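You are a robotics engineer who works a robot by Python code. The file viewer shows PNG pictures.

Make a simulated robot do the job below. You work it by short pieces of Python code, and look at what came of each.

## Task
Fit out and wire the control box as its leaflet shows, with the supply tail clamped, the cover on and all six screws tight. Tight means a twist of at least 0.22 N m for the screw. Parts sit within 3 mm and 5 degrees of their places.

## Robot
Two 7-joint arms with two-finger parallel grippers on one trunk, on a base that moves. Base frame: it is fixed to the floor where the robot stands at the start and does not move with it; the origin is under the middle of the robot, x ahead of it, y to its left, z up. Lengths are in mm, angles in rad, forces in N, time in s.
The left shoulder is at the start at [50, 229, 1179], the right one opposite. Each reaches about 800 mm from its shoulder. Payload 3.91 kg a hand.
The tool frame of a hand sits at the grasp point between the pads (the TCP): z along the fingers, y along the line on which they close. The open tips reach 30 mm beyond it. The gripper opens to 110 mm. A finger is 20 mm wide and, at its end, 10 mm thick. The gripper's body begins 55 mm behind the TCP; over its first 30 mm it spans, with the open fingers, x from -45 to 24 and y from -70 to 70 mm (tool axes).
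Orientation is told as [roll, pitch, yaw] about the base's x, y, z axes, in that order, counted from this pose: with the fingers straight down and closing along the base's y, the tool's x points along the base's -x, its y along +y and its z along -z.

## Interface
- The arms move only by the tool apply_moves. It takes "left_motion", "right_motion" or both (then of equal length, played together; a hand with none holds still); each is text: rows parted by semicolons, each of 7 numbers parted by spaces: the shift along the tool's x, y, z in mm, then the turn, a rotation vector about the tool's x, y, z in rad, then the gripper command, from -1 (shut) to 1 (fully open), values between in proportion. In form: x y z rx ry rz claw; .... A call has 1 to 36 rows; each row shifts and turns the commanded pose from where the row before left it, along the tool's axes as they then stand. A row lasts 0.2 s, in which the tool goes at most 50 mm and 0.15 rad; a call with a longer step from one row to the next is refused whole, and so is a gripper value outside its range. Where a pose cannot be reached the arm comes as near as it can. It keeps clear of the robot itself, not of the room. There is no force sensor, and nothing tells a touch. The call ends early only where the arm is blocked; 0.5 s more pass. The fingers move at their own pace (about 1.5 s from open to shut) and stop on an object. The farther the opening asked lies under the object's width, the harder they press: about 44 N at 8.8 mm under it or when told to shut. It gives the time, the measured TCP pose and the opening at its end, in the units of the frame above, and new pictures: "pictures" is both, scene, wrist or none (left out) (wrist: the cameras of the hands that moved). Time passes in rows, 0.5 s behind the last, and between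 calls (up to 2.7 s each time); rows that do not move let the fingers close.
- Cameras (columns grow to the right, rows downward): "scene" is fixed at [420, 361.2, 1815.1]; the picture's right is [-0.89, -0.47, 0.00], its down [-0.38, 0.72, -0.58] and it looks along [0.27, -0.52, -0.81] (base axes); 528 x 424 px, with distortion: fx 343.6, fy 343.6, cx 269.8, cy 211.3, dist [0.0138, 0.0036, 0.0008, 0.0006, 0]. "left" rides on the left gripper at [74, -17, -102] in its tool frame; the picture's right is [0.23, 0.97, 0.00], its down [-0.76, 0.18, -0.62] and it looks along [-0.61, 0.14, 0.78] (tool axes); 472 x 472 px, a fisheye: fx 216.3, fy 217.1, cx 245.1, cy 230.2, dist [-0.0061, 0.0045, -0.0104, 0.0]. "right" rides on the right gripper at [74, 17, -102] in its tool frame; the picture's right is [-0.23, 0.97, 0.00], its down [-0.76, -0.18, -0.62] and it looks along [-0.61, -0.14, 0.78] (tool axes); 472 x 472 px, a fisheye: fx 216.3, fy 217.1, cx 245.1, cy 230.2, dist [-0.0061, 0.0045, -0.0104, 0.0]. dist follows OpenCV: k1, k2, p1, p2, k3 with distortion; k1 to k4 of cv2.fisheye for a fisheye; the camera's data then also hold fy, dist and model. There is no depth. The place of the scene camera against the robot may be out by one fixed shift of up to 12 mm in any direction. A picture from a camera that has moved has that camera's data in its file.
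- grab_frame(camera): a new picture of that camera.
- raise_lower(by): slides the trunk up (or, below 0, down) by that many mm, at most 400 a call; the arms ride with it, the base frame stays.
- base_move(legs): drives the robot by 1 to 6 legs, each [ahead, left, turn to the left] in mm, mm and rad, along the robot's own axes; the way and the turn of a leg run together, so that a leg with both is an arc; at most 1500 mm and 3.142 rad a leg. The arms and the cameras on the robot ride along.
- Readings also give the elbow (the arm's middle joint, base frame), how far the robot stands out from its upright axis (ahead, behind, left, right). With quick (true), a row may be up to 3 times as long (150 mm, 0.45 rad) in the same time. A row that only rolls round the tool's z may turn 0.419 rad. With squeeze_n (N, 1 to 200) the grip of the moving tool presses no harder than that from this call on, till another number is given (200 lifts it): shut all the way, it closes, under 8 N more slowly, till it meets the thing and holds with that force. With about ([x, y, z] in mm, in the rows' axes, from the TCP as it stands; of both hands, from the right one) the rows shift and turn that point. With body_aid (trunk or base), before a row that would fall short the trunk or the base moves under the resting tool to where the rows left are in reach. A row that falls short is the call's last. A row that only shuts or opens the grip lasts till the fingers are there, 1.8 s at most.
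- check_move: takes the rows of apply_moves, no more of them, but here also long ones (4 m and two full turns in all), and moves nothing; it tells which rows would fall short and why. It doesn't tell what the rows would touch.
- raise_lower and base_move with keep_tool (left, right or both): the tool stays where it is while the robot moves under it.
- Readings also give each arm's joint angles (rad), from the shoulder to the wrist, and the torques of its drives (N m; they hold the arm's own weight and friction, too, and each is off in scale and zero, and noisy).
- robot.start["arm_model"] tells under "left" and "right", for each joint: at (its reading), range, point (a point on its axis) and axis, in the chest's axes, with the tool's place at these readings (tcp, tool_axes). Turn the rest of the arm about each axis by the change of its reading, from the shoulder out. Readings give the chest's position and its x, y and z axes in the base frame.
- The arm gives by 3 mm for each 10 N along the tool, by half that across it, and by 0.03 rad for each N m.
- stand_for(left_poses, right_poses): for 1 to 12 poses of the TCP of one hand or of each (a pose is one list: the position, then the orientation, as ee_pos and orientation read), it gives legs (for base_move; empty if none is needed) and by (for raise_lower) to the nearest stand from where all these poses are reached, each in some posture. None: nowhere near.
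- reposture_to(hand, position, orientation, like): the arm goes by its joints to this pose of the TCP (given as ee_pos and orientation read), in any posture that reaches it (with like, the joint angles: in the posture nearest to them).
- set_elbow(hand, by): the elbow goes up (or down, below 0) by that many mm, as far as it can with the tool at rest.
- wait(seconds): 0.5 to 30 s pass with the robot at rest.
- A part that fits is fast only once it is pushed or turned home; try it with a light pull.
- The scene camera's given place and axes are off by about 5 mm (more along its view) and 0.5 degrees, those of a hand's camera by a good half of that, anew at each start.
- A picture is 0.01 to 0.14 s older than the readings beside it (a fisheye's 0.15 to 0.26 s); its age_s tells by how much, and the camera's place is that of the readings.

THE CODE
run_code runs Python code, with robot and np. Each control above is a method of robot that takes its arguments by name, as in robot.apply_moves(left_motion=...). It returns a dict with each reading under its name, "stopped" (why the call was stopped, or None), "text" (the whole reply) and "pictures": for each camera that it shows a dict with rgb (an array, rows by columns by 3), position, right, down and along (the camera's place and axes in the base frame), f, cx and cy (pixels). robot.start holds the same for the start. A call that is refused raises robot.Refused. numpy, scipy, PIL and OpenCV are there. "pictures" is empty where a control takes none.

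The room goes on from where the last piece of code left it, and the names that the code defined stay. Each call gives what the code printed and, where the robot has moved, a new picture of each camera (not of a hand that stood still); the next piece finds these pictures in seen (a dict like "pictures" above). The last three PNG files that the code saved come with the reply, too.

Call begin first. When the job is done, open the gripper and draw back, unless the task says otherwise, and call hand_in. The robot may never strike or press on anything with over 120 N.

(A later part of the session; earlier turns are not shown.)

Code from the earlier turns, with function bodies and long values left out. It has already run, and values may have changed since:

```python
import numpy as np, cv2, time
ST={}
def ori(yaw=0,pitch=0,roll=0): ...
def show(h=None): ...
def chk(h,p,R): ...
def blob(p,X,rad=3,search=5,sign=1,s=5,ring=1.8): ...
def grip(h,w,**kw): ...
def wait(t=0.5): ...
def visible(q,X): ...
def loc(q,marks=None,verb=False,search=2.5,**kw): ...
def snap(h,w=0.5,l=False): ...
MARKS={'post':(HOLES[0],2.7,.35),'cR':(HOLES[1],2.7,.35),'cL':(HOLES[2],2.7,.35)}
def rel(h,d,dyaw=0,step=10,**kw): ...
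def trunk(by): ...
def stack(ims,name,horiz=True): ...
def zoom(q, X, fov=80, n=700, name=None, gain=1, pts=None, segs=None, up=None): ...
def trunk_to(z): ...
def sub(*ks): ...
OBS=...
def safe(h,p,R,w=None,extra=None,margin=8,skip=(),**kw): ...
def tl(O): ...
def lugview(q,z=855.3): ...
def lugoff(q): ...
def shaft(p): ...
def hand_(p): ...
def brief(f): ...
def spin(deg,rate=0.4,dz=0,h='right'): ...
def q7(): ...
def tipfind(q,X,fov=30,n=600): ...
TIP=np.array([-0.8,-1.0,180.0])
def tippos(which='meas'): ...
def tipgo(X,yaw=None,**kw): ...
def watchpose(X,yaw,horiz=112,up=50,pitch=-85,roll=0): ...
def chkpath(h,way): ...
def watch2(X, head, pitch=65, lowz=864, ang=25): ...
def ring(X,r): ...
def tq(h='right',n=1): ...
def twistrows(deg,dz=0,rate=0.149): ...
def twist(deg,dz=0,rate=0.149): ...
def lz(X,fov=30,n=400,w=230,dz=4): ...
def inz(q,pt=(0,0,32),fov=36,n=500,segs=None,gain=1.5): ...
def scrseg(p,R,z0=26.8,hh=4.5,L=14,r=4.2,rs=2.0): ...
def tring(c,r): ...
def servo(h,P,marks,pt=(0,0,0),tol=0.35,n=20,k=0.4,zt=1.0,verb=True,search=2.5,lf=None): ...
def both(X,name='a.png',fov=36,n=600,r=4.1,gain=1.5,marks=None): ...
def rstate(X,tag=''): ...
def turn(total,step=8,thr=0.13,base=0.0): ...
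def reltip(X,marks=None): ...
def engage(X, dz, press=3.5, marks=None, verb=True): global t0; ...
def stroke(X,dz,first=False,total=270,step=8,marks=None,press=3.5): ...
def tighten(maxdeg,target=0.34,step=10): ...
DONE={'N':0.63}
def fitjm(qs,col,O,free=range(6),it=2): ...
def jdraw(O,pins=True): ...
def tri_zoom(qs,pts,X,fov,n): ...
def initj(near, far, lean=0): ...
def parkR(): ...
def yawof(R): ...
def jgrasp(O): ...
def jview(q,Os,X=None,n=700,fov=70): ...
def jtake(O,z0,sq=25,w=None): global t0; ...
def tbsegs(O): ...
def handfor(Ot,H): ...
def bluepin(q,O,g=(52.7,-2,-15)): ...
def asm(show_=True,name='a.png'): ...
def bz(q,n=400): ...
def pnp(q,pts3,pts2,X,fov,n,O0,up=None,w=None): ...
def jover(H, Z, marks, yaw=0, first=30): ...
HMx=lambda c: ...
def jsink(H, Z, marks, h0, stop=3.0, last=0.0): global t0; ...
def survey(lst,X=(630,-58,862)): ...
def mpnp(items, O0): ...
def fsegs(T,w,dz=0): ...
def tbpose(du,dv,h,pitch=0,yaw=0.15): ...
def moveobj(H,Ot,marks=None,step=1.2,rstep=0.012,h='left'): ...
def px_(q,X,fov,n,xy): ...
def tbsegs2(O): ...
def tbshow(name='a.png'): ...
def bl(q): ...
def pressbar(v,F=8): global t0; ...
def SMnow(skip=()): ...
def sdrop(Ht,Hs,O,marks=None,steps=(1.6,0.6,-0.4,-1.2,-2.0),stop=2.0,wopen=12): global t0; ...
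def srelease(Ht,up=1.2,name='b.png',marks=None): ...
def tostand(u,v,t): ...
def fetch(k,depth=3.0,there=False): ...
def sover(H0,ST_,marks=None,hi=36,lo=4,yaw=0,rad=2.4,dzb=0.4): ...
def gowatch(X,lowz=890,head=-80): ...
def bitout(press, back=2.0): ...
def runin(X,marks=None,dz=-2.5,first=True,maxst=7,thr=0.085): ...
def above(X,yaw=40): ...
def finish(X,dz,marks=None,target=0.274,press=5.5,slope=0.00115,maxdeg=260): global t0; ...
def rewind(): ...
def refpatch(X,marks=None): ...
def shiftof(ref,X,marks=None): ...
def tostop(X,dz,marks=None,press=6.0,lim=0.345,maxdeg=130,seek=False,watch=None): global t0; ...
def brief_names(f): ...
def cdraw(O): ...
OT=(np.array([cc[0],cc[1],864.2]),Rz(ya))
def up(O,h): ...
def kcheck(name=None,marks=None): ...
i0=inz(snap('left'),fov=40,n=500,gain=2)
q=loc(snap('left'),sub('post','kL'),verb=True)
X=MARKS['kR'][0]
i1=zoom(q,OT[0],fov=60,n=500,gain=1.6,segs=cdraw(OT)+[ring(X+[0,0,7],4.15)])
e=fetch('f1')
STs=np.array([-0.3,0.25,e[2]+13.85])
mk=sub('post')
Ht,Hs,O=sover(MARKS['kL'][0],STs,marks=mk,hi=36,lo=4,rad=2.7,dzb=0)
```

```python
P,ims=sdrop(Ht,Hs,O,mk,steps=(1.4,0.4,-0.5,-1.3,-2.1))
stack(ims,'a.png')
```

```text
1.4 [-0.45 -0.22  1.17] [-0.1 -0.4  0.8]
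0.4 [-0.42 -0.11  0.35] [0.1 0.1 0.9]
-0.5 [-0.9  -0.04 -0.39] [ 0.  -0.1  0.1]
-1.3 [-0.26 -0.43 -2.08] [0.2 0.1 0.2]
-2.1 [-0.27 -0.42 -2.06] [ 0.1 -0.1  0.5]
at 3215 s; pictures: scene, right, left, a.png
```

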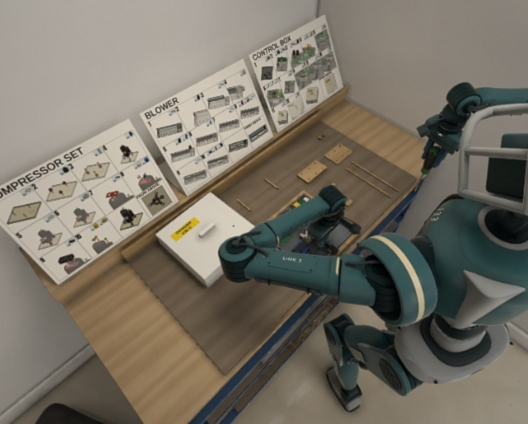

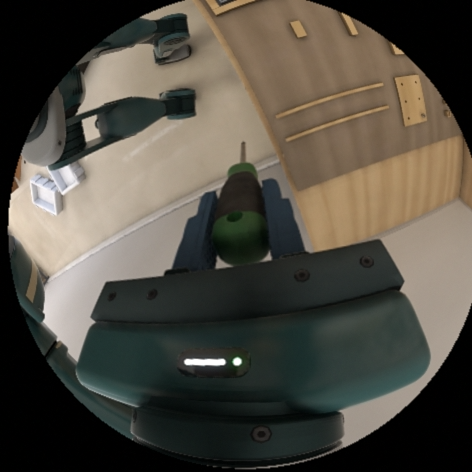

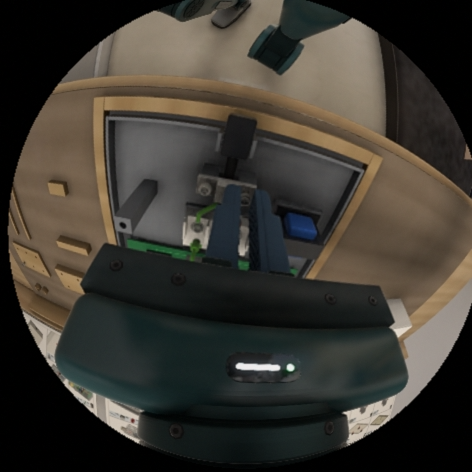

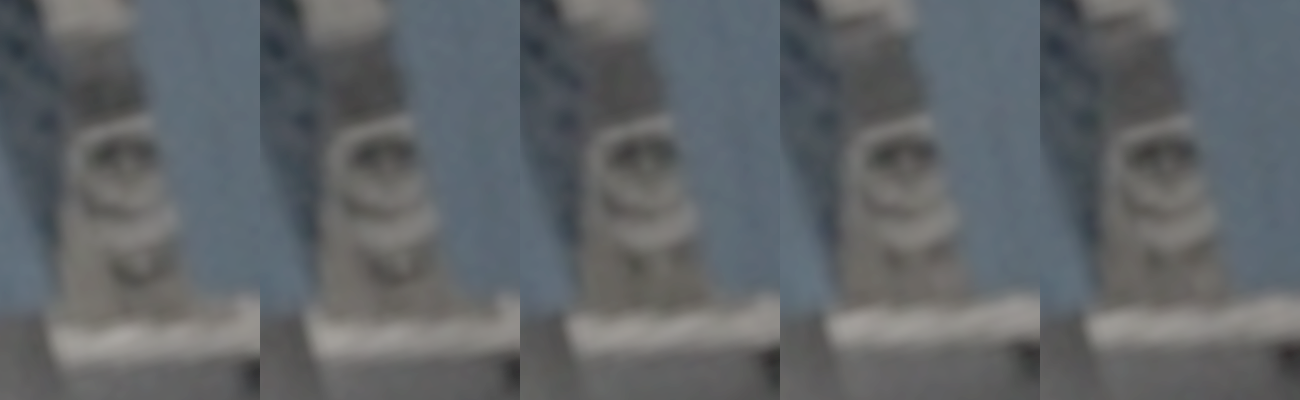

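```python
grip('left',13); wait(0.5)
i0=inz(snap('left'),fov=40,n=500,gain=2)
trunk(12); trunk(28)
q=loc(snap('left'),mk,verb=True)
rs=[ring(MARKS[k][0]+[0,0,7],4.15) for k in ('kR','kL')]
i1=zoom(q,OT[0],fov=60,n=500,gain=1.6,segs=cdraw(OT)+rs)
stack([i0,i1],'a.png')
OBS['clamp']=(566,583,-84,-37,874)
safe('left',(610,-55,960),ori(0),w=90)
safe('left',(650,-45,950),ori(0))
q=loc(snap('left'),sub('post','d4','d5','d8','d3'),verb=True,search=3.5)
zoom(q,OT[0],fov=60,n=700,gain=1.2,segs=cdraw(OT)+rs,name='b.png')
```

```text
loc ['post'] [-0.15 -0.92  0.2  -0.19  0.01 -0.12] res 0.04
loc ['post', 'd4'] [-0.42 -0.33 -0.07  0.1   0.67  0.55] res 0.11
at 3222 s; pictures: scene, right, left, a.png, b.png
```

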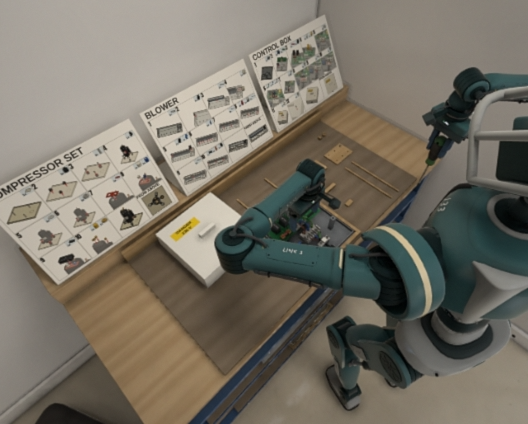

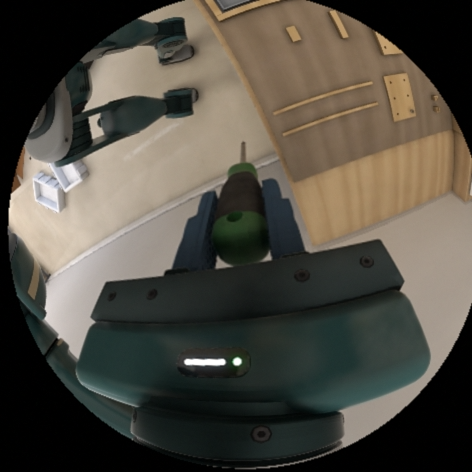

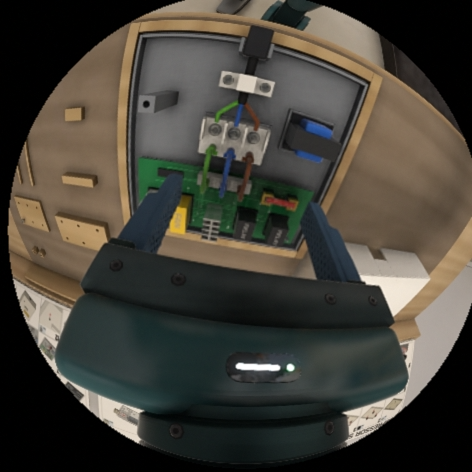

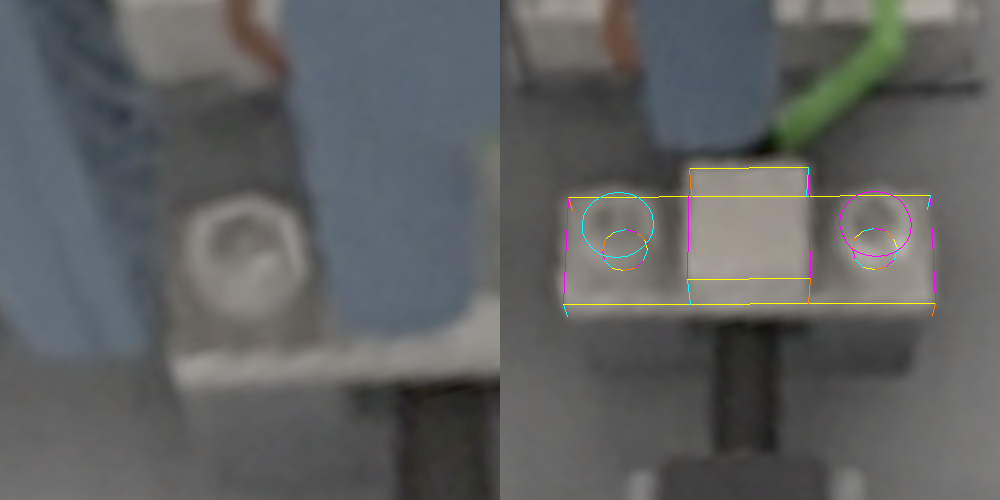

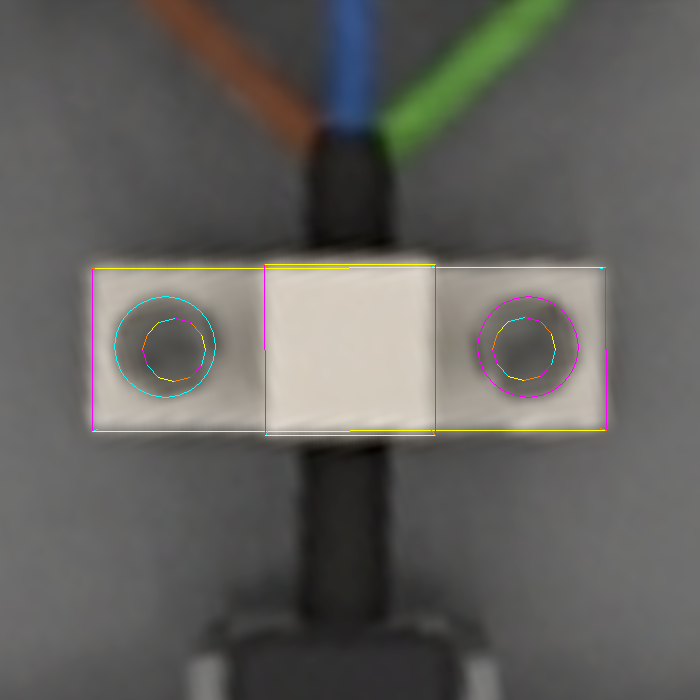

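```python
for f in [reltip,above,engage,runin,finish,bitout,tostop,gowatch,watch2,tipgo,twist,rewind]:
    print('==',f.__name__); brief(f)
```

```text
<binary_op +> 90 <binary_op //> <call> <binary_op *> 2 <binary_op -> <call> <pop_top> tot, dz t7 <build_tup> <swap> <pop_top> <return_va> twist + NULL -270 <call> <pop_top> <extended_> <jump_back to L3> <end_for> <pop_top> tot, dz 0 <build_tup> <return_va>

== finish
finish : marks <pop_jump_ to L1> MK <jump_forw to L2> marks =>marks; engage + NULL X, dz press, marks <call> <unpack_se> =>r, f; t0 6 <binary_su> =>b; 0 =>done; <build_lis> =>A; 0 =>fit; 'range' =>why; done, maxdeg <compare_o bool(<)> <extended_> <pop_jump_ to L11> q7 + NULL <call> 2.8 <compare_o bool(<)> <extended_> <pop_jump_ to L11> fit 0.2 <compare_o bool(<)> <pop_jump_ to L4> 10 <jump_forw to L6> fit 0.25 <compare_o bool(<)> <pop_jump_ to L5> 6 <jump_forw to L6> 4 =>st; twist + NULL st 0.09 ('rate',) <call_kw> <pop_top> done, st <binary_op +=> =>done; ST 'right_joint torques' <binary_su> 6 <binary_su> b <binary_op -> =>t1; t1 0.4 <compare_o bool(>)> <pop_jump_ to L7> A append + NULL|self done, t1 fit <build_tup> <call> <pop_top> 'hard stop' =>why; <jump_forw to L11> tq + NULL 4 ('n',) <call_kw> 6 <binary_su> b <binary_op -> =>t7; A append + NULL|self done t7 0 <build_tup> <call> <pop_top> np array + NULL|self A -8 None <binary_sl> <call> =>a; float + NULL np median + NULL|self a None None <build_sli> 1 <build_tup> <binary_su> slope, done a None None <build_sli> 0 <build_tup> <binary_su> <binary_op -> <binary_op *> <binary_op +> <call> <call> =>fit, done; t7 fit <build_tup> A -1 =>; t7 0.345 <compare_o bool(>)> <pop_jump_ to L8> 'hard stop' =>why; <jump_forw to L11> len + NULL A <call> 4 <compare_o bool(>=)> <pop_jump_ to L9> fit, target <compare_o bool(>=)>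 <pop_jump_ to L9> 'target' =>why; <jump_forw to L11> len + NULL A <call> 3 <compare_o bool(>=)> <pop_jump_ to L10> max + NULL <code object <genexpr> at 0x7f3d66412630 <make_func> A <get_iter> <call> <call> 0.15 <compare_o bool(>)> <pop_jump_ to L10> t7 0.06 <compare_o bool(<)> <pop_jump_ to L10> A -2 <binary_su> 1 <binary_su> 0.06 <compare_o bool(<)> <pop_jump_ to L10> 'slipped' =>why; <jump_forw to L11> done, maxdeg <compare_o bool(<)> <pop_jump_ to L11> q7 + NULL <call> 2.8 <compare_o bool(<)> <pop_jump_ to L11> <extended_> <jump_back to L3> print + NULL np array + NULL|self A <call> T round + NULL|self 3 <call> <call> <pop_top> reltip + NULL X, marks <call> =>r2; print + NULL why 'end' r2 round + NULL|self 1 <call> 'F' force + NULL 'right' t0 <call> round + NULL|self 1 <call> 'q7' q7 + NULL <call> <call> <pop_top> why, A -1 <binary_su> 2 <binary_su> A -1 <binary_su> 1 <binary_su> <build_tup> <return_va>

== bitout
bitout : twist + NULL back <unary_neg> 0.09 ('rate',) <call_kw> <pop_top> trunk + NULL press 0.5 <binary_op -> <call> <pop_top> tq + NULL 2 ('n',) <call_kw> =>tb; <build_lis> =>log; (1.0, 1.0, 1.0, 1.2, 2.3) <get_iter> <for_iter to L3> =>d; trunk + NULL d <call> <pop_top> force + NULL 'right' tb <call> 2 <binary_su> =>f, log; append + NULL|self round + NULL f 1 <call> <call> <pop_top> f -6.5 <compare_o bool(<)> <pop_jump_ to L2> <jump_back to L1> print + NULL 'bit sticks' log <call> <pop_top> trunk + NULL d <unary_neg> <call> <pop_top> Halt + NULL 'bit sticks' <call> <raise_var> <end_for> <pop_top> log <return_va>

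== tostop
tostop : marks <pop_jump_ to L1> MK <jump_forw to L2> marks =>marks; watch <pop_jump_ to L3> refpatch + NULL watch, marks <call> <jump_forw to L4> None =>ref; engage + NULL X, dz press, marks <call> <unpack_se> =>r, f; t0 6 <binary_su> =>b; 0 =>done; <build_lis> =>A; 'range' =>why; done, maxdeg <compare_o bool(<)> <pop_jump_ to L14> q7 + NULL <call> 2.85 <compare_o bool(<)> <pop_jump_ to L14> A <to_bool> <pop_jump_ to L6> A -1 <binary_su> 1 <binary_su> <jump_forw to L7> 0 =>last; last 0.1 <compare_o bool(>)> <pop_jump_ to L8> seek <to_bool> <pop_jump_ to L9> 0.8 <jump_forw to L10> 1.2 =>st; twist + NULL st <call> <pop_top> done st <binary_op +=> =>done; ST 'right_joint torques' <binary_su> 6 <binary_su> b <binary_op -> =>t7; t7 lim 0.02 <binary_op -> <compare_o bool(>)> <pop_jump_ to L11> tq + NULL 3 ('n',) <call_kw> 6 <binary_su> b <binary_op -> =>t7; A append + NULL|self round + NULL done 1 <call> round + NULL t7 2 <call> <build_tup> <call> <pop_top> t7 lim <compare_o bool(>)> <pop_jump_ to L12> 'stop' =>why; <jump_forw to L14> len + NULL A <call> 6 <compare_o bool(>)> <pop_jump_ to L13> max + NULL <code object <genexpr> at 0x7f3d66412730 <make_func> A <get_iter> <call> <call> 0.2 <compare_o bool(>)> <pop_jump_ to L13> all + NULL <code object <genexpr> at 0x7f3d66412930 <make_func> A -4 None <binary_sl> <get_iter> <call> <call> <to_bool> <pop_jump_ to L13> 'slipped' =>why; <jump_forw to L14> done, maxdeg <compare_o bool(<)> <pop_jump_ to L14> q7 + NULL <call> 2.85 <compare_o bool(<)> <pop_jump_ to L14> <jump_back to L5> np array + NULL|self A <call> =>A; print + NULL why 'deg' A (-1, 0) <binary_su> 't7' A None None <build_sli> 1 <build_tup> <binary_su> -45 None <binary_sl> 'depth' reltip + NULL X, marks <call> round + NULL|self 1 <call> <call> <pop_top> range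 + NULL 8 <call> <get_iter> <for_iter to L17> =>i; twist + NULL -0.8 <call> <pop_top> tq + NULL 2 ('n',) <call_kw> 6 <binary_su> b <binary_op -> =>t; t 0.06 <compare_o bool(<)> <pop_jump_ to L16> <jump_back to L15> <pop_top> <jump_forw to L18> <end_for> <pop_top> twist + NULL -1.0 <call> <pop_top> print + NULL 'eased to' round + NULL tq + NULL 2 ('n',) <call_kw> 6 <binary_su> b <binary_op -> 2 <call> <call> <pop_top> trunk + NULL press 0.5 <binary_op -> <call> <pop_top> tq + NULL 2 ('n',) <call_kw> =>tb; (1.0, 1.0, 1.0, 1.2, 2.3) <get_iter> <for_iter to L25> =>d; trunk + NULL d <call> <pop_top> force + NULL 'right' tb <call> 2 <binary_su> =>f, ref; <pop_jump_ to L20> shiftof + NULL ref, watch marks <call> <jump_forw to L21> None =>s; print + NULL '  out' round + NULL f 1 <call> s <call> <pop_top> f -6.5 <compare_o bool(<)> <pop_jump_ to L24> s <pop_jump_ to L22> <jump_back to L19> np abs + NULL|self s 0 <binary_su> <call> max + NULL|self <call> 0.7 <compare_o bool(>)> <pop_jump_ to L23> <jump_back to L19> s 1 <binary_su> 0.6 <compare_o bool(>)> <pop_jump_ to L24> <jump_back to L19> trunk + NULL d <unary_neg> <call> <pop_top> Halt + NULL 'bit sticks' <call> <raise_var> <end_for> <pop_top> why, A (-1, 1) <binary_su> <build_tup> <return_va>

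== gowatch
gowatch : watch2 + NULL np array + NULL|self X float <call> head 58 lowz 20 ('pitch', 'lowz', 'ang') <call_kw> <unpack_se> =>pw, Rw; safe + NULL 'left' pw 0 <binary_su> 10 <binary_op +> pw 1 <binary_su> 40 <binary_op +> max + NULL 1030 pw 2 <binary_su> 100 <binary_op +> <call> <build_tup> ori + NULL 40 <call> 100 ('w',) <call_kw> <pop_top> safe + NULL 'left' pw <build_lis> (0, 30, 50) <list_exte> <binary_op +> ori + NULL head 180 <binary_op +> 30 <call> <call> <pop_top> safe + NULL 'left' pw, Rw <call> <pop_top> <return_co None>

== watch2
watch2 : ori + NULL head 180 <binary_op +> pitch <call> =>R; Rz + NULL head <call> np array + NULL|self <build_lis> (1, 0, 0.0) <list_exte> <call> <binary_op @> =>d; R np array + NULL|self <build_lis> (-10, 0, 30.0) <list_exte> <call> CT 'left' <binary_su> <binary_op -> <binary_op @> 2 <binary_su> =>low; lowz, low <binary_op -> =>cz; np radians + NULL|self 90 pitch <binary_op -> ang <binary_op +> <call> =>el; np array + NULL|self X float <call> d, cz X 2 <binary_su> <binary_op -> <binary_op *> np tan + NULL|self el <call> <binary_op /> <binary_op -> =>cam, cz; cam 2 =>; cam, R CT 'left' <binary_su> <binary_op @> <binary_op -> R <build_tup> <return_va>

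== tipgo
tipgo : yaw <pop_jump_ to L1> CMD 'right' <binary_su> 1 <binary_su> <jump_forw to L2> ori + NULL yaw <call> =>R; go + NULL 'right' np array + NULL|self X float <call> R TIP <binary_op @> <binary_op -> R <build_tup> <build_map> kw <dict_merg> <call_func> <return_va>

== twist
twist : play + NULL 'right' twistrows + NULL deg, dz rate <call> <call> <return_va>

== rewind
rewind : twist + NULL np degrees + NULL|self q7 + NULL <call> 2.42 <binary_op +> <call> <unary_neg> <call> <pop_top> <return_co None>
at 3222 s; pictures: none, as the robot has not moved
```

```python
for f in [reltip,above,engage,runin]:
    print('==',f.__name__); brief(f)
```

```text
== reltip
reltip : loc + NULL snap + NULL 'right' <call> marks <pop_jump_ to L1> MK <jump_forw to L2> marks <call> =>q, q; 'T' <binary_su> <unpack_se> =>p, R; p, R TIPC <binary_op @> <binary_op +> X <binary_op -> <return_va>

== above
above : tipgo + NULL X 0 <binary_su> 10 <binary_op -> X 1 <binary_su> 60 <binary_op -> max + NULL X 2 <binary_su> 60 <binary_op +> 935 <call> <build_tup> yawof + NULL CMD 'right' <binary_su> 1 <binary_su> R0 T <binary_op @> <call> -30 <compare_o bool(<)> <pop_jump_ to L1> -60 <jump_forw to L2> None <call> <pop_top> tipgo + NULL X <build_lis> (0, 0, 50) <list_exte> <binary_op +> -10 <call> <pop_top> twist + NULL -10 yaw <binary_op -> <call> <pop_top> tipgo + NULL X <build_lis> (0, 0, 7) <list_exte> <binary_op +> None 10 False ('step', 'free') <call_kw> <pop_top> <return_co None>

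== engage
engage : marks <pop_jump_ to L1> MK <jump_forw to L2> marks =>marks; servo + NULL 'right' X 0 0 dz 5.5 <binary_op +> <build_lis> <binary_op +> marks TIPC 0.7 1.5 0.6 verb ('pt', 'tol', 'zt', 'k', 'verb') <call_kw> =>q; np hypot q 'e' <binary_su> None 2 <binary_sl> <call_func> 1.0 <compare_o bool(>)> <pop_jump_ to L3> Halt + NULL 'not centred' <call> <raise_var> tq + NULL 3 ('n',) <call_kw> =>t0; trunk + NULL -5.5 q 'e' <binary_su> 2 <binary_su> <binary_op +> press <binary_op -> <call> <pop_top> reltip + NULL X, marks <call> =>r; force + NULL 'right' t0 <call> =>f; verb <to_bool> <pop_jump_ to L4> print + NULL 'engaged' r round + NULL|self 1 <call> 'F' f round + NULL|self 1 <call> <call> <pop_top> r, f <build_tup> <return_va>

== runin
runin : marks <pop_jump_ to L1> MK <jump_forw to L2> marks =>marks; 0 =>tot; range + NULL maxst <call> <get_iter> <extended_> <for_iter to L8> =>s; engage + NULL X, dz 3.8 marks False ('verb',) <call_kw> <unpack_se> =>r, f; LOG clear + NULL|self <call> <pop_top> 0 =>done; False =>hit; done 270 <compare_o bool(<)> <pop_jump_ to L6> twist + NULL 30 <call> <pop_top> done 30 <binary_op +=> =>done; ST 'right_joint torques' <binary_su> 6 <binary_su> t0 6 <binary_su> <binary_op -> =>t7; LOG append + NULL|self t7 <call> <pop_top> t7, thr <compare_o bool(>)> <pop_jump_ to L5> tq + NULL 4 ('n',) <call_kw> 6 <binary_su> t0 6 <binary_su> <binary_op -> =>t7, t7; LOG -1 =>; t7, thr <compare_o bool(>)> <pop_jump_ to L5> True =>hit; <jump_forw to L6> done 270 <compare_o bool(<)> <pop_jump_ to L6> <jump_back to L4> tot, done <binary_op +=> =>tot; reltip + NULL X, marks <call> =>r2; tippos + NULL <call> 2 <binary_su> X 2 <binary_su> <binary_op -> =>zr; bitout + NULL 3.8 <call> =>lg; print + NULL 'stroke' s 'in' r round + NULL|self 1 <call> 'F' f 2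 <binary_su> round + NULL|self 1 <call> 't7' np round + NULL|self LOG 2 <call> 'end' r2 round + NULL|self 1 <call> 'out' lg <call> <pop_top> min + NULL dz 0.25 <binary_op -> 0.5 r2 2 <binary_su> dz <binary_op +> 0.6 <binary_op -> <binary_op *> <call> =>dz; hit <to_bool> <pop_jump_ to L7> twist + NULL -90 int + NULL done 0 <binary_op +> 90 <binary_op //> <call> <binary_op *> 2 <binary_op -> <call> <pop_top> tot, dz t7 <build_tup> <swap> <pop_top> <return_va> twist + NULL -270 <call> <pop_top> <extended_> <jump_back to L3> <end_for> <pop_top> tot, dz 0 <build_tup> <return_va>
at 3222 s; pictures: none, as the robot has not moved
```

```python
safe('left',(640,-30,1020),ori(0),w=100)
tostand(203,-60,0)
XR=MARKS['kR'][0]+[0,0,7]; XL=MARKS['kL'][0]+[0,0,7]
print(XR,XL)
gowatch((574,-60,868))
show()
for X in (XR,XL):
    for yaw in (40,-60,-140,130):
        R=ori(yaw); print(yaw,chk('right',X+[0,0,50]-R@TIP,R)[:60])
```

```text
base [201.904 -56.348  -0.007] [430.0, 295.0, 557.0, 510.0]
[574.515 -75.017 871.2  ] [574.544 -45.067 871.2  ]
left [543.1  15.1 913.8] rpy [-0.5 57.9 99.8] w 99.9 q [ 0.83  1.06 -1.44  2.15 -1.59  0.4  -0.67] el [ 377.  427. 1093.]
right [ 554.5 -230.3 1132.2] rpy [ -0.3  -0.1 -79.9] w 31.3 q [ 1.9   0.86 -1.53  2.13 -1.23  1.7  -0.45] el [ 455. -511. 1278.]
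40 every row is in reach
-60 every row is in reach
-140 every row is in reach
130 every row is in reach
40 every row is in reach
-60 every row is in reach
-140 every row is in reach
130 every row is in reach
at 3232 s; pictures: scene, right, left
```

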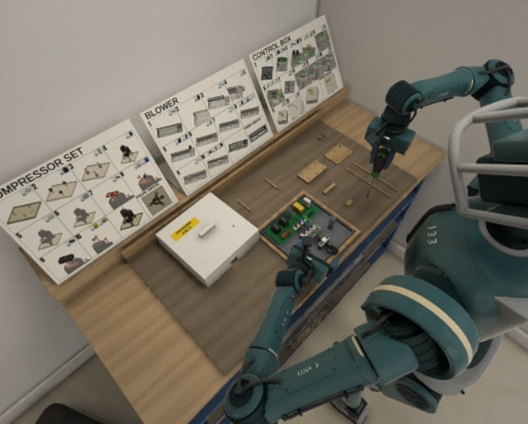

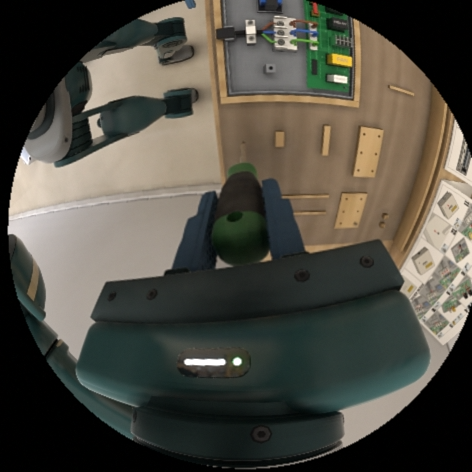

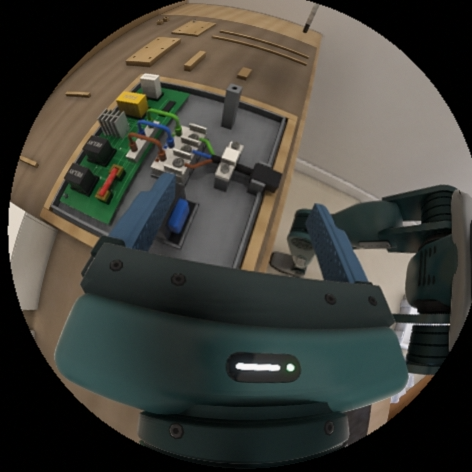

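```python
above(XR)
show('right'); print(tippos(),q7())
CAND={'post':MARKS['post'],'hR':(XR,3.6,0.1),'hL':(XL,3.6,0.1),
 'tG':(np.array([622.04,-78.08,858.1]),3.6,0.1),'tN':(np.array([621.93,-60.13,858.1]),3.6,0.1),'tB':(np.array([621.92,-42.24,858.1]),3.6,0.1)}
ims=[]; QS=[]
for i in range(4):
    q=snap('right'); QS.append(q)
    print('q7',round(q7(),2))
    for k,(X,r,t) in CAND.items():
        b=blob(q,X,r,3.5,1,ring=1.6); print('   ',k,visible(q,X),np.round(b[0]-X,2)[:2],round(b[2],2))
    ims.append(zoom(q,(595,-80,865),fov=130,n=450,gain=1.2))
    if i<3: twist(90)
twist(-270)
stack(ims,'a.png')
```

```text
right [ 572.9  -74.  1060.1] rpy [ 0.  -0.1 39.7] w 31.3 q [ 1.64  0.34 -1.52  1.89 -1.48  1.62 -2.28] el [ 550. -373. 1232.]
[574.461 -73.991 880.102] -2.281
q7 -2.28
    post True [ 0.57 -0.41] 0.71
    hR True [1.   0.02] 0.18
    hL True [-0.29 -0.61] 0.17
    tG True [ 2.1 -2.7] 0.09
    tN True [-2.1 -3.1] 0.16
    tB True [-0.56 -0.16] 0.11
q7 -0.73
    post True [-3.5  -0.14] 0.02
    hR True [ 0.36 -0.6 ] 0.28
    hL True [0.36 0.14] 0.33
    tG True [2.9 2.3] 0.18
    tN True [2.12 2.76] 0.19
    tB True [ 3.23 -0.1 ] 0.17
q7 0.83
    post True [-1.13  0.02] 0.83
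    hR True [-0.52  2.01] 0.27
    hL True [0.34 0.13] 0.31
    tG True [0.86 3.27] 0.26
    tN True [ 0.9 -3.5] 0.21
    tB True [ 0.9 -3.5] 0.23
q7 2.4
    post True [-0.52  0.15] 0.63
    hR True [-0.24  0.55] 0.26
    hL True [ 0.49 -1.94] 0.23
    tG True [ 1.3 -3.5] 0.17
    tN True [ 2.7  -2.43] 0.32
    tB True [ 3.1  -1.89] 0.26
at 3255 s; pictures: scene, right, a.png
```

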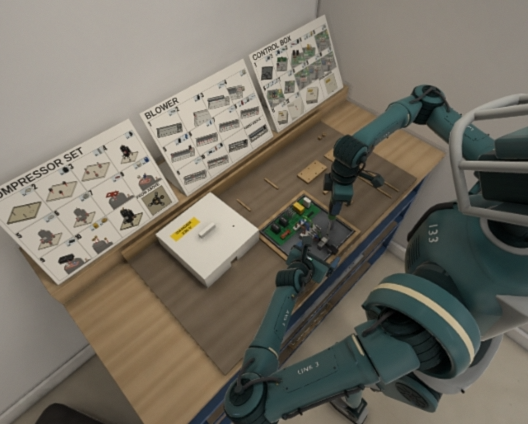

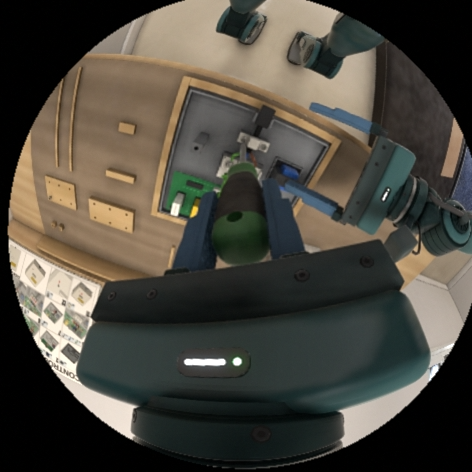

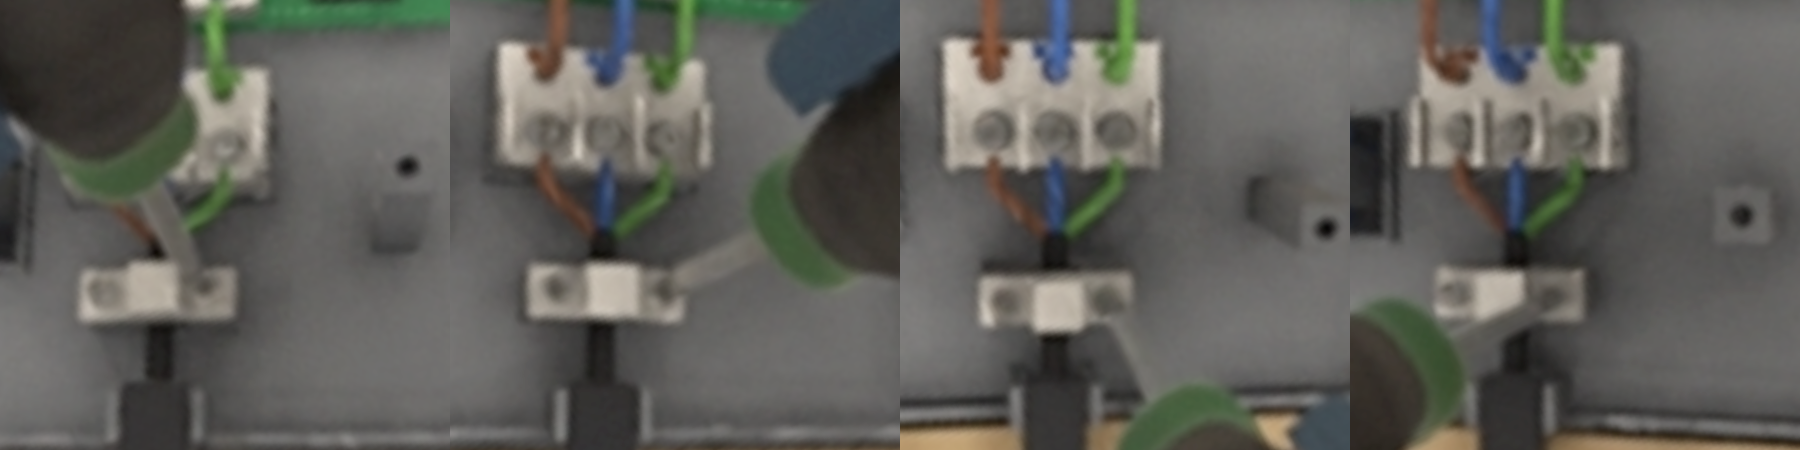

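```python
MP=sub('post'); MK=MP
tipgo(XR+[0,0,4],None,step=3,free=False)
i0=zoom(snap('left'),(574.4,-60,868),fov=60,n=500,gain=1.3,up=(0,0,1))
res=runin(XR,MP,maxst=2)
print(res)
i1=zoom(snap('left'),(574.4,-60,868),fov=60,n=500,gain=1.3,up=(0,0,1))
stack([i0,i1],'a.png')
```

```text
stroke 0 in [-0.4 -0.2 -0.8] F 10.1 t7 [0.05 0.04 0.01 0.04 0.06 0.02 0.03 0.01 0.03] end [ 0.6 -0.4 -1.9] out [np.float64(-0.9), np.float64(-1.9), np.float64(-1.9), np.float64(-0.9), np.float64(-1.5)]
stroke 1 in [-0.4 -0.2 -1.9] F 7.9 t7 [ 0.04  0.02  0.04  0.02 -0.05  0.02  0.05  0.04  0.02] end [ 0.5 -0.5 -2.2] out [np.float64(-2.4), np.float64(-1.8), np.float64(-2.4), np.float64(-1.7), np.float64(-1.3)]
(540, -3.0, 0)
at 3309 s; pictures: scene, right, a.png
```

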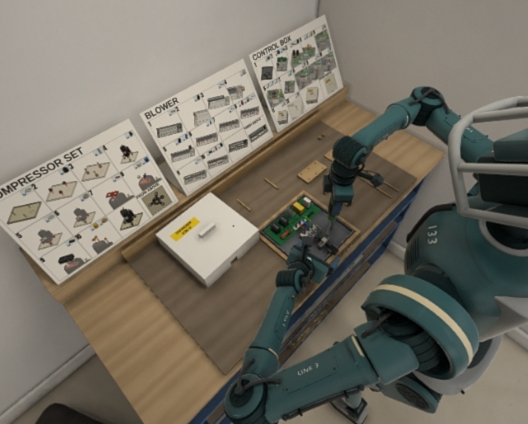

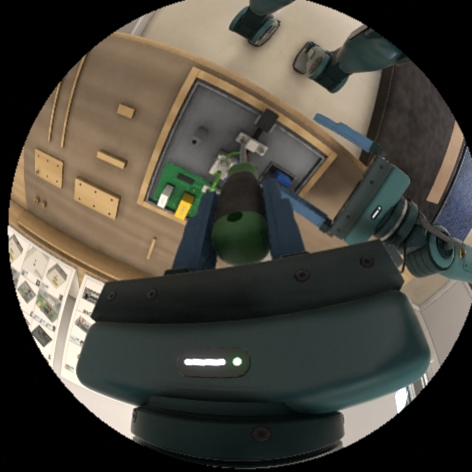

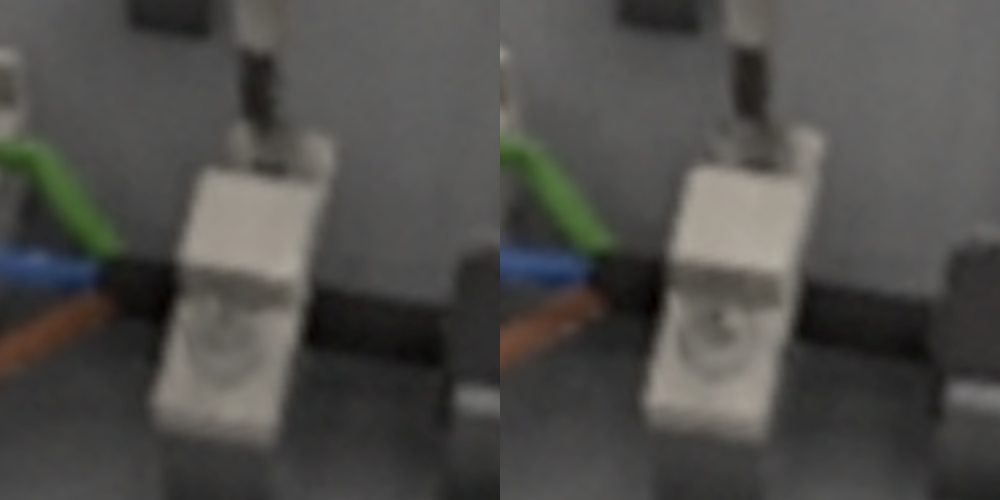

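```python
res=runin(XR,MP,dz=-2.6,maxst=3)
print(res)
i1=zoom(snap('left'),(574.4,-60,868),fov=60,n=600,gain=1.3,up=(0,0,1),name='a.png')
```

```text
stroke 0 in [-0.3 -0.2 -3.3] F 6.7 t7 [0.04 0.03 0.04 0.06 0.05 0.08 0.04 0.05 0.04] end [ 0.6 -0.3 -3.3] out [np.float64(-1.8), np.float64(0.1), np.float64(-1.5), np.float64(-0.6), np.float64(-0.8)]
stroke 1 in [-0.7 -0.2 -2.6] F 8.6 t7 [-0.04  0.03  0.04  0.05  0.05  0.05  0.07  0.05  0.02] end [ 0.6 -0.3 -3.8] out [np.float64(-1.3), np.float64(-1.8), np.float64(-1.1), np.float64(-2.2), np.float64(-2.1)]
stroke 2 in [-0.4 -0.1 -3.8] F 6.6 t7 [ 0.02  0.06  0.05 -0.02  0.03  0.01  0.06  0.03  0.06] end [ 0.5 -0.1 -5. ] out [np.float64(-0.9), np.float64(-0.9), np.float64(-1.9), np.float64(-0.6), np.float64(-1.1)]
(810, np.float64(-4.724065443558095), 0)
at 3395 s; pictures: scene, right, a.png
```

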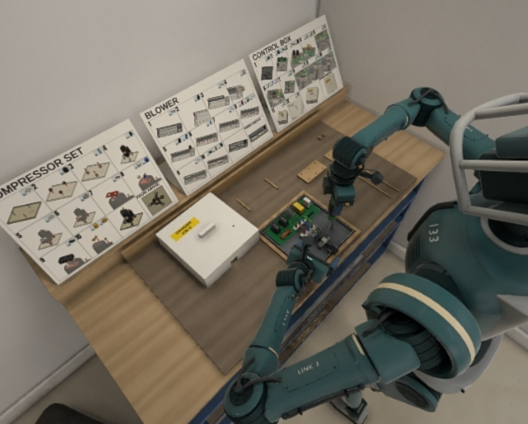

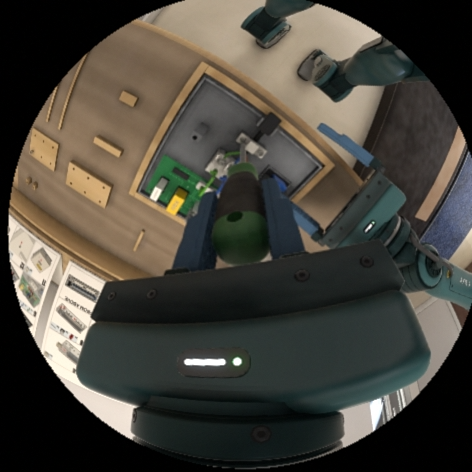

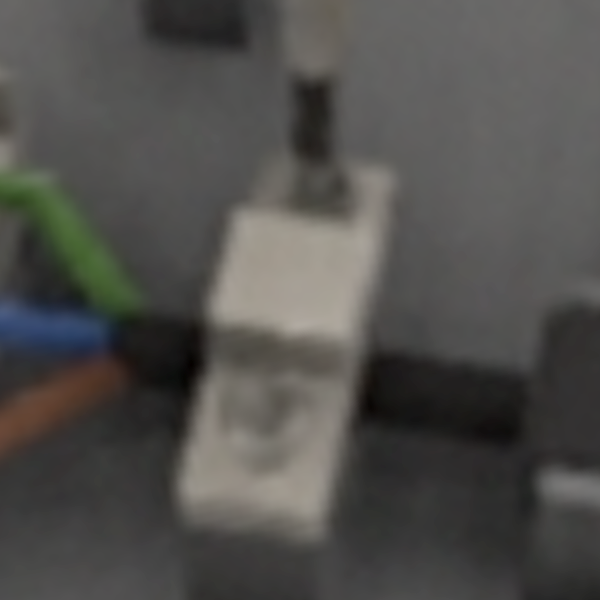

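```python
print(q7())
res=runin(XR,MP,dz=res[1],maxst=3)
print(res,q7()); show('right')
```

```text
-2.468
stroke 0 in [-0.3 -0.  -5.1] F 7.3 t7 [0.04 0.05 0.06 0.08 0.1 ] end [ 0.1  0.7 -4.2] out [np.float64(-1.8), np.float64(-1.7), np.float64(-1.5), np.float64(-2.2), np.float64(-2.4)]
(150, np.float64(-4.974065443558095), np.float64(0.095)) -1.492
right [ 574.2  -75.4 1050.8] rpy [-0.2 -0.1 -5.7] w 31.3 q [ 1.63  0.34 -1.54  1.89 -1.5   1.6  -1.49] el [ 548. -372. 1231.]
at 3415 s; pictures: scene, right
```

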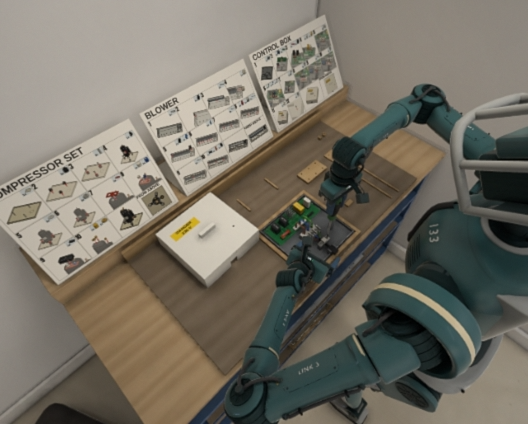

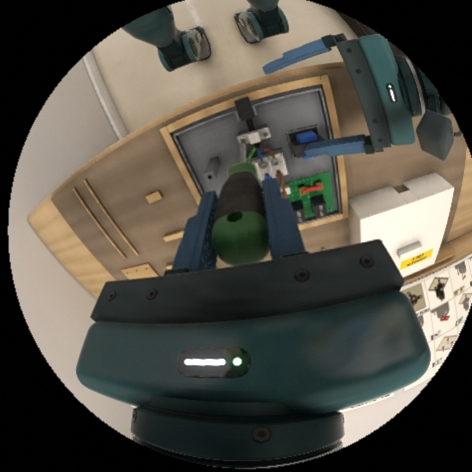

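```python
dzR=res[1]-0.1
fr=finish(XR,dzR,MP)
print(fr)
print(bitout(5.5,back=3), q7())
```

```text
servo [0.9, 0.36] [-0.17 -0.31 -0.39]
engaged [-0.4  0.3 -5. ] F [-1.1 -1.3 11.5]
[[ 10.     20.     30.     40.     50.     60.     70.     80.     90.     96.    102.    108.    114.    120.    124.    128.    132.    136.    140.
  144.    148.    152.    156.    160.    164.   ]
 [  0.118   0.128   0.13    0.145   0.122   0.175   0.19    0.21    0.227   0.215   0.232   0.242   0.242   0.24    0.255   0.248   0.227   0.235   0.24
    0.252   0.268   0.248   0.255   0.248   0.55 ]
 [  0.118   0.128   0.139   0.148   0.156   0.171   0.185   0.197   0.209   0.216   0.225   0.237   0.244   0.251   0.256   0.259   0.26    0.263   0.262
    0.259   0.262   0.258   0.258   0.261   0.261]]
hard stop end [ 0.7  0.1 -4.3] F [-0.9  2.1  8.6] q7 1.344
('hard stop', 0.26115, np.float64(0.55))
[np.float64(-2.5), np.float64(-2.6), np.float64(-2.7), np.float64(-2.3), np.float64(-3.1)] 1.306
at 3480 s; pictures: scene, right
```

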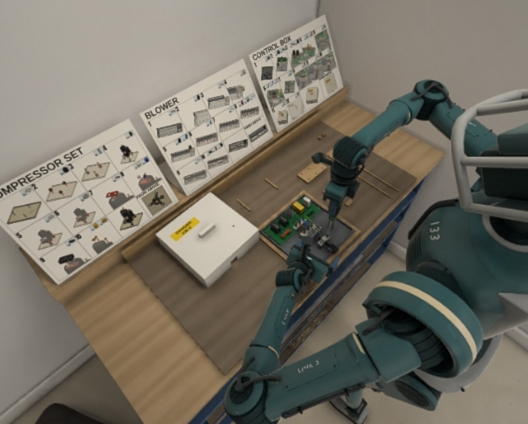

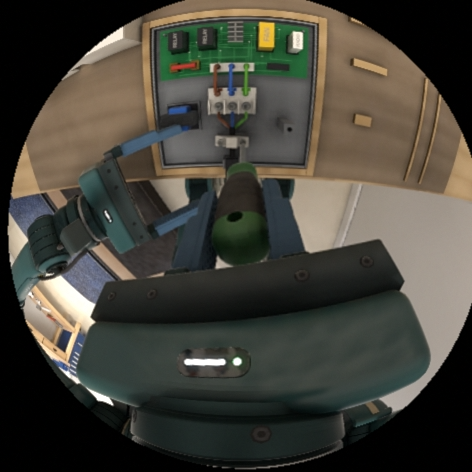

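```python
twist(-182)
r=tostop(XR,dzR,MP,watch=None,maxdeg=20)
print(r,q7())
q=loc(snap('left'),MP,verb=True)
zoom(q,(574.4,-60,868),fov=60,n=600,gain=1.3,up=(0,0,1),name='a.png',segs=cdraw(OT))
```

```text
servo [1.01, 1.27, 0.87, 0.19] [ 0.16 -0.09  0.22]
engaged [-0.1  0.2 -5.2] F [-1.1 -1.  11.5]
stop deg 2.4 t7 [0.1  0.23 0.35] depth [-0.1  0.2 -5. ]
eased to -0.04
  out -1.6 None
  out -1.1 None
  out -1.1 None
  out -1.4 None
  out -1.4 None
('stop', np.float64(0.35)) -1.861
loc ['post'] [-0.21 -0.09  0.06 -0.04  0.   -0.14] res 0.01
at 3503 s; pictures: scene, right, a.png
```

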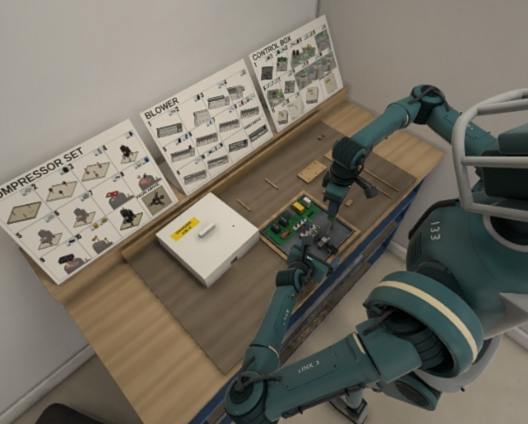

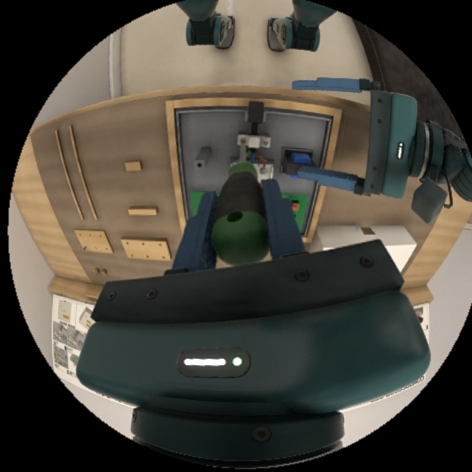

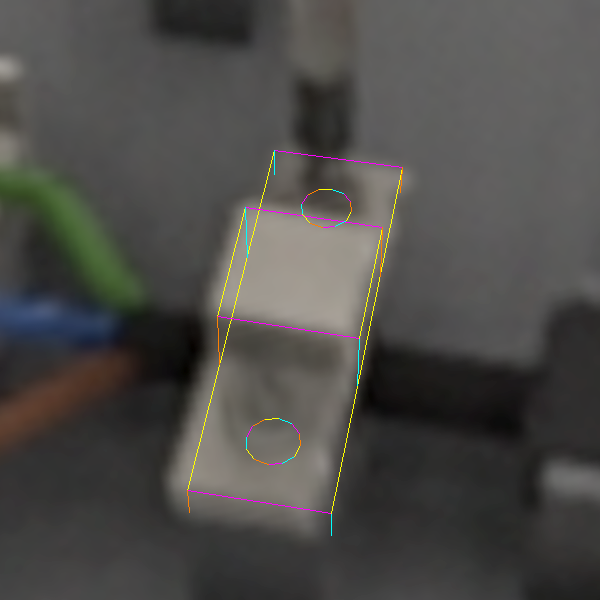

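```python
DONE['cR']=0.35
print(tippos())
rel('right',(0,0,16),step=4)
tipgo(XL+[0,0,14],None,step=8,free=False)
twist(np.degrees(-2.28-q7()))
tipgo(XL+[0,0,4],None,step=4,free=False)
print(tippos(),q7(),reltip(XL,MP)); show()
i0=zoom(snap('left'),XL,fov=40,n=500,gain=1.3,up=(0,0,1))
res=runin(XL,MP,dz=-2.0,maxst=3)
print(res)
i1=zoom(snap('left'),XL,fov=40,n=500,gain=1.3,up=(0,0,1))
stack([i0,i1],'a.png')
```

```text
[575.679 -75.332 871.298]
[575.01  -46.727 875.899] -2.274 [-0.366 -1.202  3.91 ]
left [544.3  14.6 914.6] rpy [-0.3 57.8 99.9] w 99.9 q [ 0.81  1.04 -1.46  2.12 -1.58  0.38 -0.72] el [ 380.  427. 1104.]
right [ 573.8  -46.5 1056.2] rpy [ 0.1  0.  40.5] w 31.3 q [ 1.59  0.25 -1.52  1.83 -1.54  1.62 -2.27] el [ 554. -348. 1228.]
stroke 0 in [ 0.2  0.  -1.7] F 9.1 t7 [-0.02  0.02  0.07  0.05  0.05  0.05  0.05  0.06  0.04] end [ 0.3 -0.1 -2.3] out [np.float64(-0.7), np.float64(-0.5), np.float64(-1.7), np.float64(-1.4), np.float64(-0.9)]
stroke 1 in [ 0.1  0.1 -2.4] F 9.5 t7 [ 0.03  0.04  0.03  0.06 -0.04  0.02  0.03  0.06 -0.05] end [ 0.4 -0.  -3. ] out [np.float64(-1.4), np.float64(0.5), np.float64(-1.1), np.float64(-0.7), np.float64(-1.4)]
stroke 2 in [ 0.2 -0.  -3.3] F 9.0 t7 [-0.03  0.07  0.05  0.02 -0.01  0.03  0.04  0.07  0.01] end [ 0.4 -0.1 -4. ] out [np.float64(-1.1), np.float64(-0.6), np.float64(-1.2), np.float64(-1.2), np.float64(-0.8)]
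(810, np.float64(-3.7997162711601584), 0)
at 3593 s; pictures: scene, right, a.png
```

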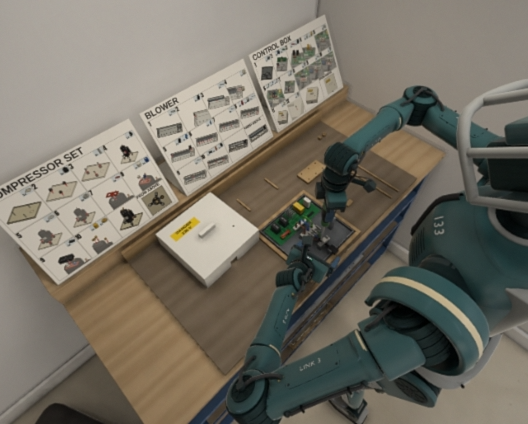

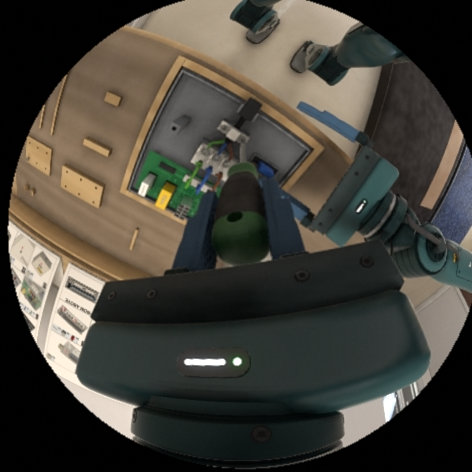

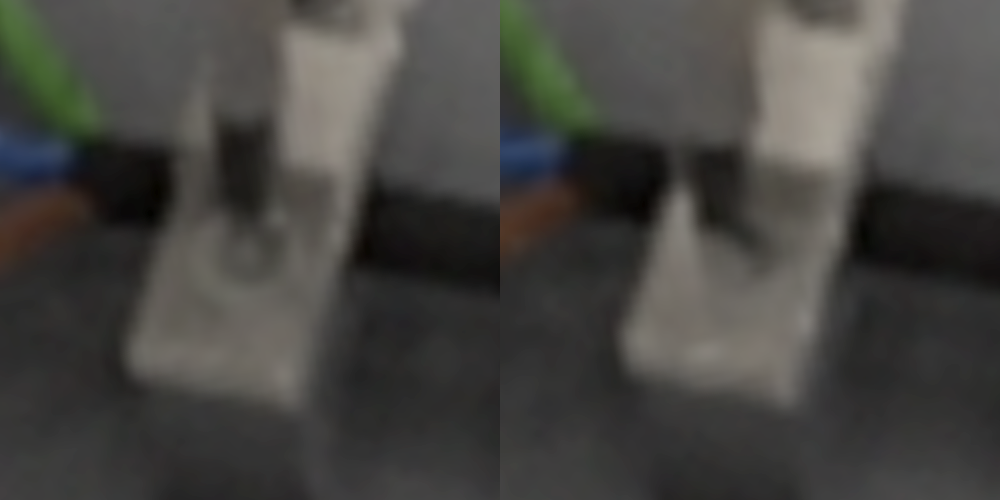

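```python
res=runin(XL,MP,dz=res[1],maxst=4)
print(res,q7()); show('right')
```

```text
stroke 0 in [-0.1 -0.  -3.2] F 9.1 t7 [ 0.04  0.04 -0.04  0.05  0.03  0.06  0.04  0.03  0.04] end [ 0.4 -0.  -3.4] out [np.float64(-1.4), np.float64(-0.0), np.float64(-1.3), np.float64(-1.2), np.float64(-0.9)]
stroke 1 in [ 0.  -0.1 -4.5] F 8.0 t7 [0.02 0.01 0.05 0.03 0.   0.01 0.02 0.04 0.03] end [ 0.4  0.  -4.2] out [np.float64(0.1), np.float64(-1.7), np.float64(-1.2), np.float64(-1.4), np.float64(-1.0)]
stroke 2 in [ 0.1 -0.1 -5.3] F 7.1 t7 [0.02 0.05 0.07 0.08 0.09] end [-0.2 -0.4 -4.8] out [np.float64(-0.8), np.float64(-0.8), np.float64(-1.3), np.float64(-0.8), np.float64(-1.5)]
(690, np.float64(-4.909847152087038), np.float64(0.08666666666666667)) -1.482
right [ 576.1  -45.  1052.1] rpy [ 0.1 -0.1 -5. ] w 31.3 q [ 1.55  0.25 -1.56  1.82 -1.59  1.58 -1.48] el [ 556. -347. 1235.]
at 3665 s; pictures: scene, right
```

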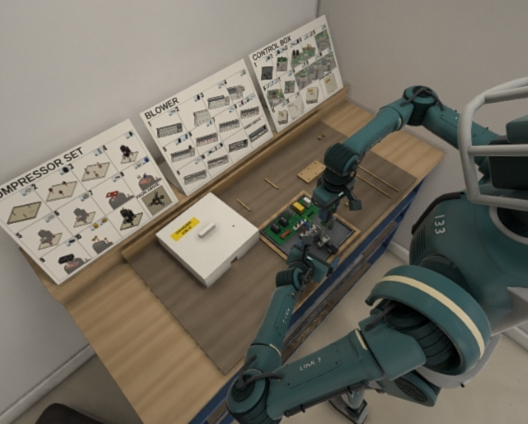

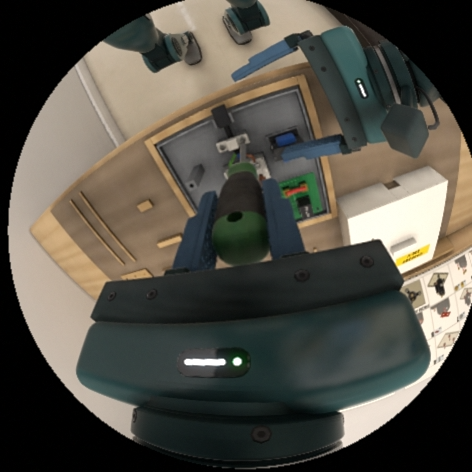

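```python
dzL=res[1]-0.2
fr=finish(XL,dzL,MP,target=0.235,maxdeg=130)
print(fr)
print(bitout(5.5,back=3), q7())
twist(-90)
print(q7(), reltip(XL,MP))
```

```text
servo [1.47, 0.55] [-0.55  0.03 -0.7 ]
engaged [ 0.3  0.4 -5. ] F [-1.2 -1.2 11.1]
[[ 10.     20.     30.     40.     50.     60.     70.     80.     90.     96.    102.    108.    114.    120.   ]
 [  0.094   0.132   0.137   0.152   0.164   0.167   0.187   0.167   0.189   0.222   0.217   0.224   0.247   0.219]
 [  0.094   0.119   0.137   0.15    0.163   0.173   0.186   0.196   0.207   0.214   0.22    0.224   0.231   0.238]]
target end [ 0.3  0.2 -4.9] F [-2.3 -0.1  9.9] q7 0.593
('target', 0.23766666666666666, np.float64(0.21916666666666665))
[np.float64(-2.5), np.float64(-4.4), np.float64(-3.1), np.float64(-3.6), np.float64(-4.6)] 0.557
-1.016 [ 3.121 -0.555  0.904]
at 3711 s; pictures: scene, right
```

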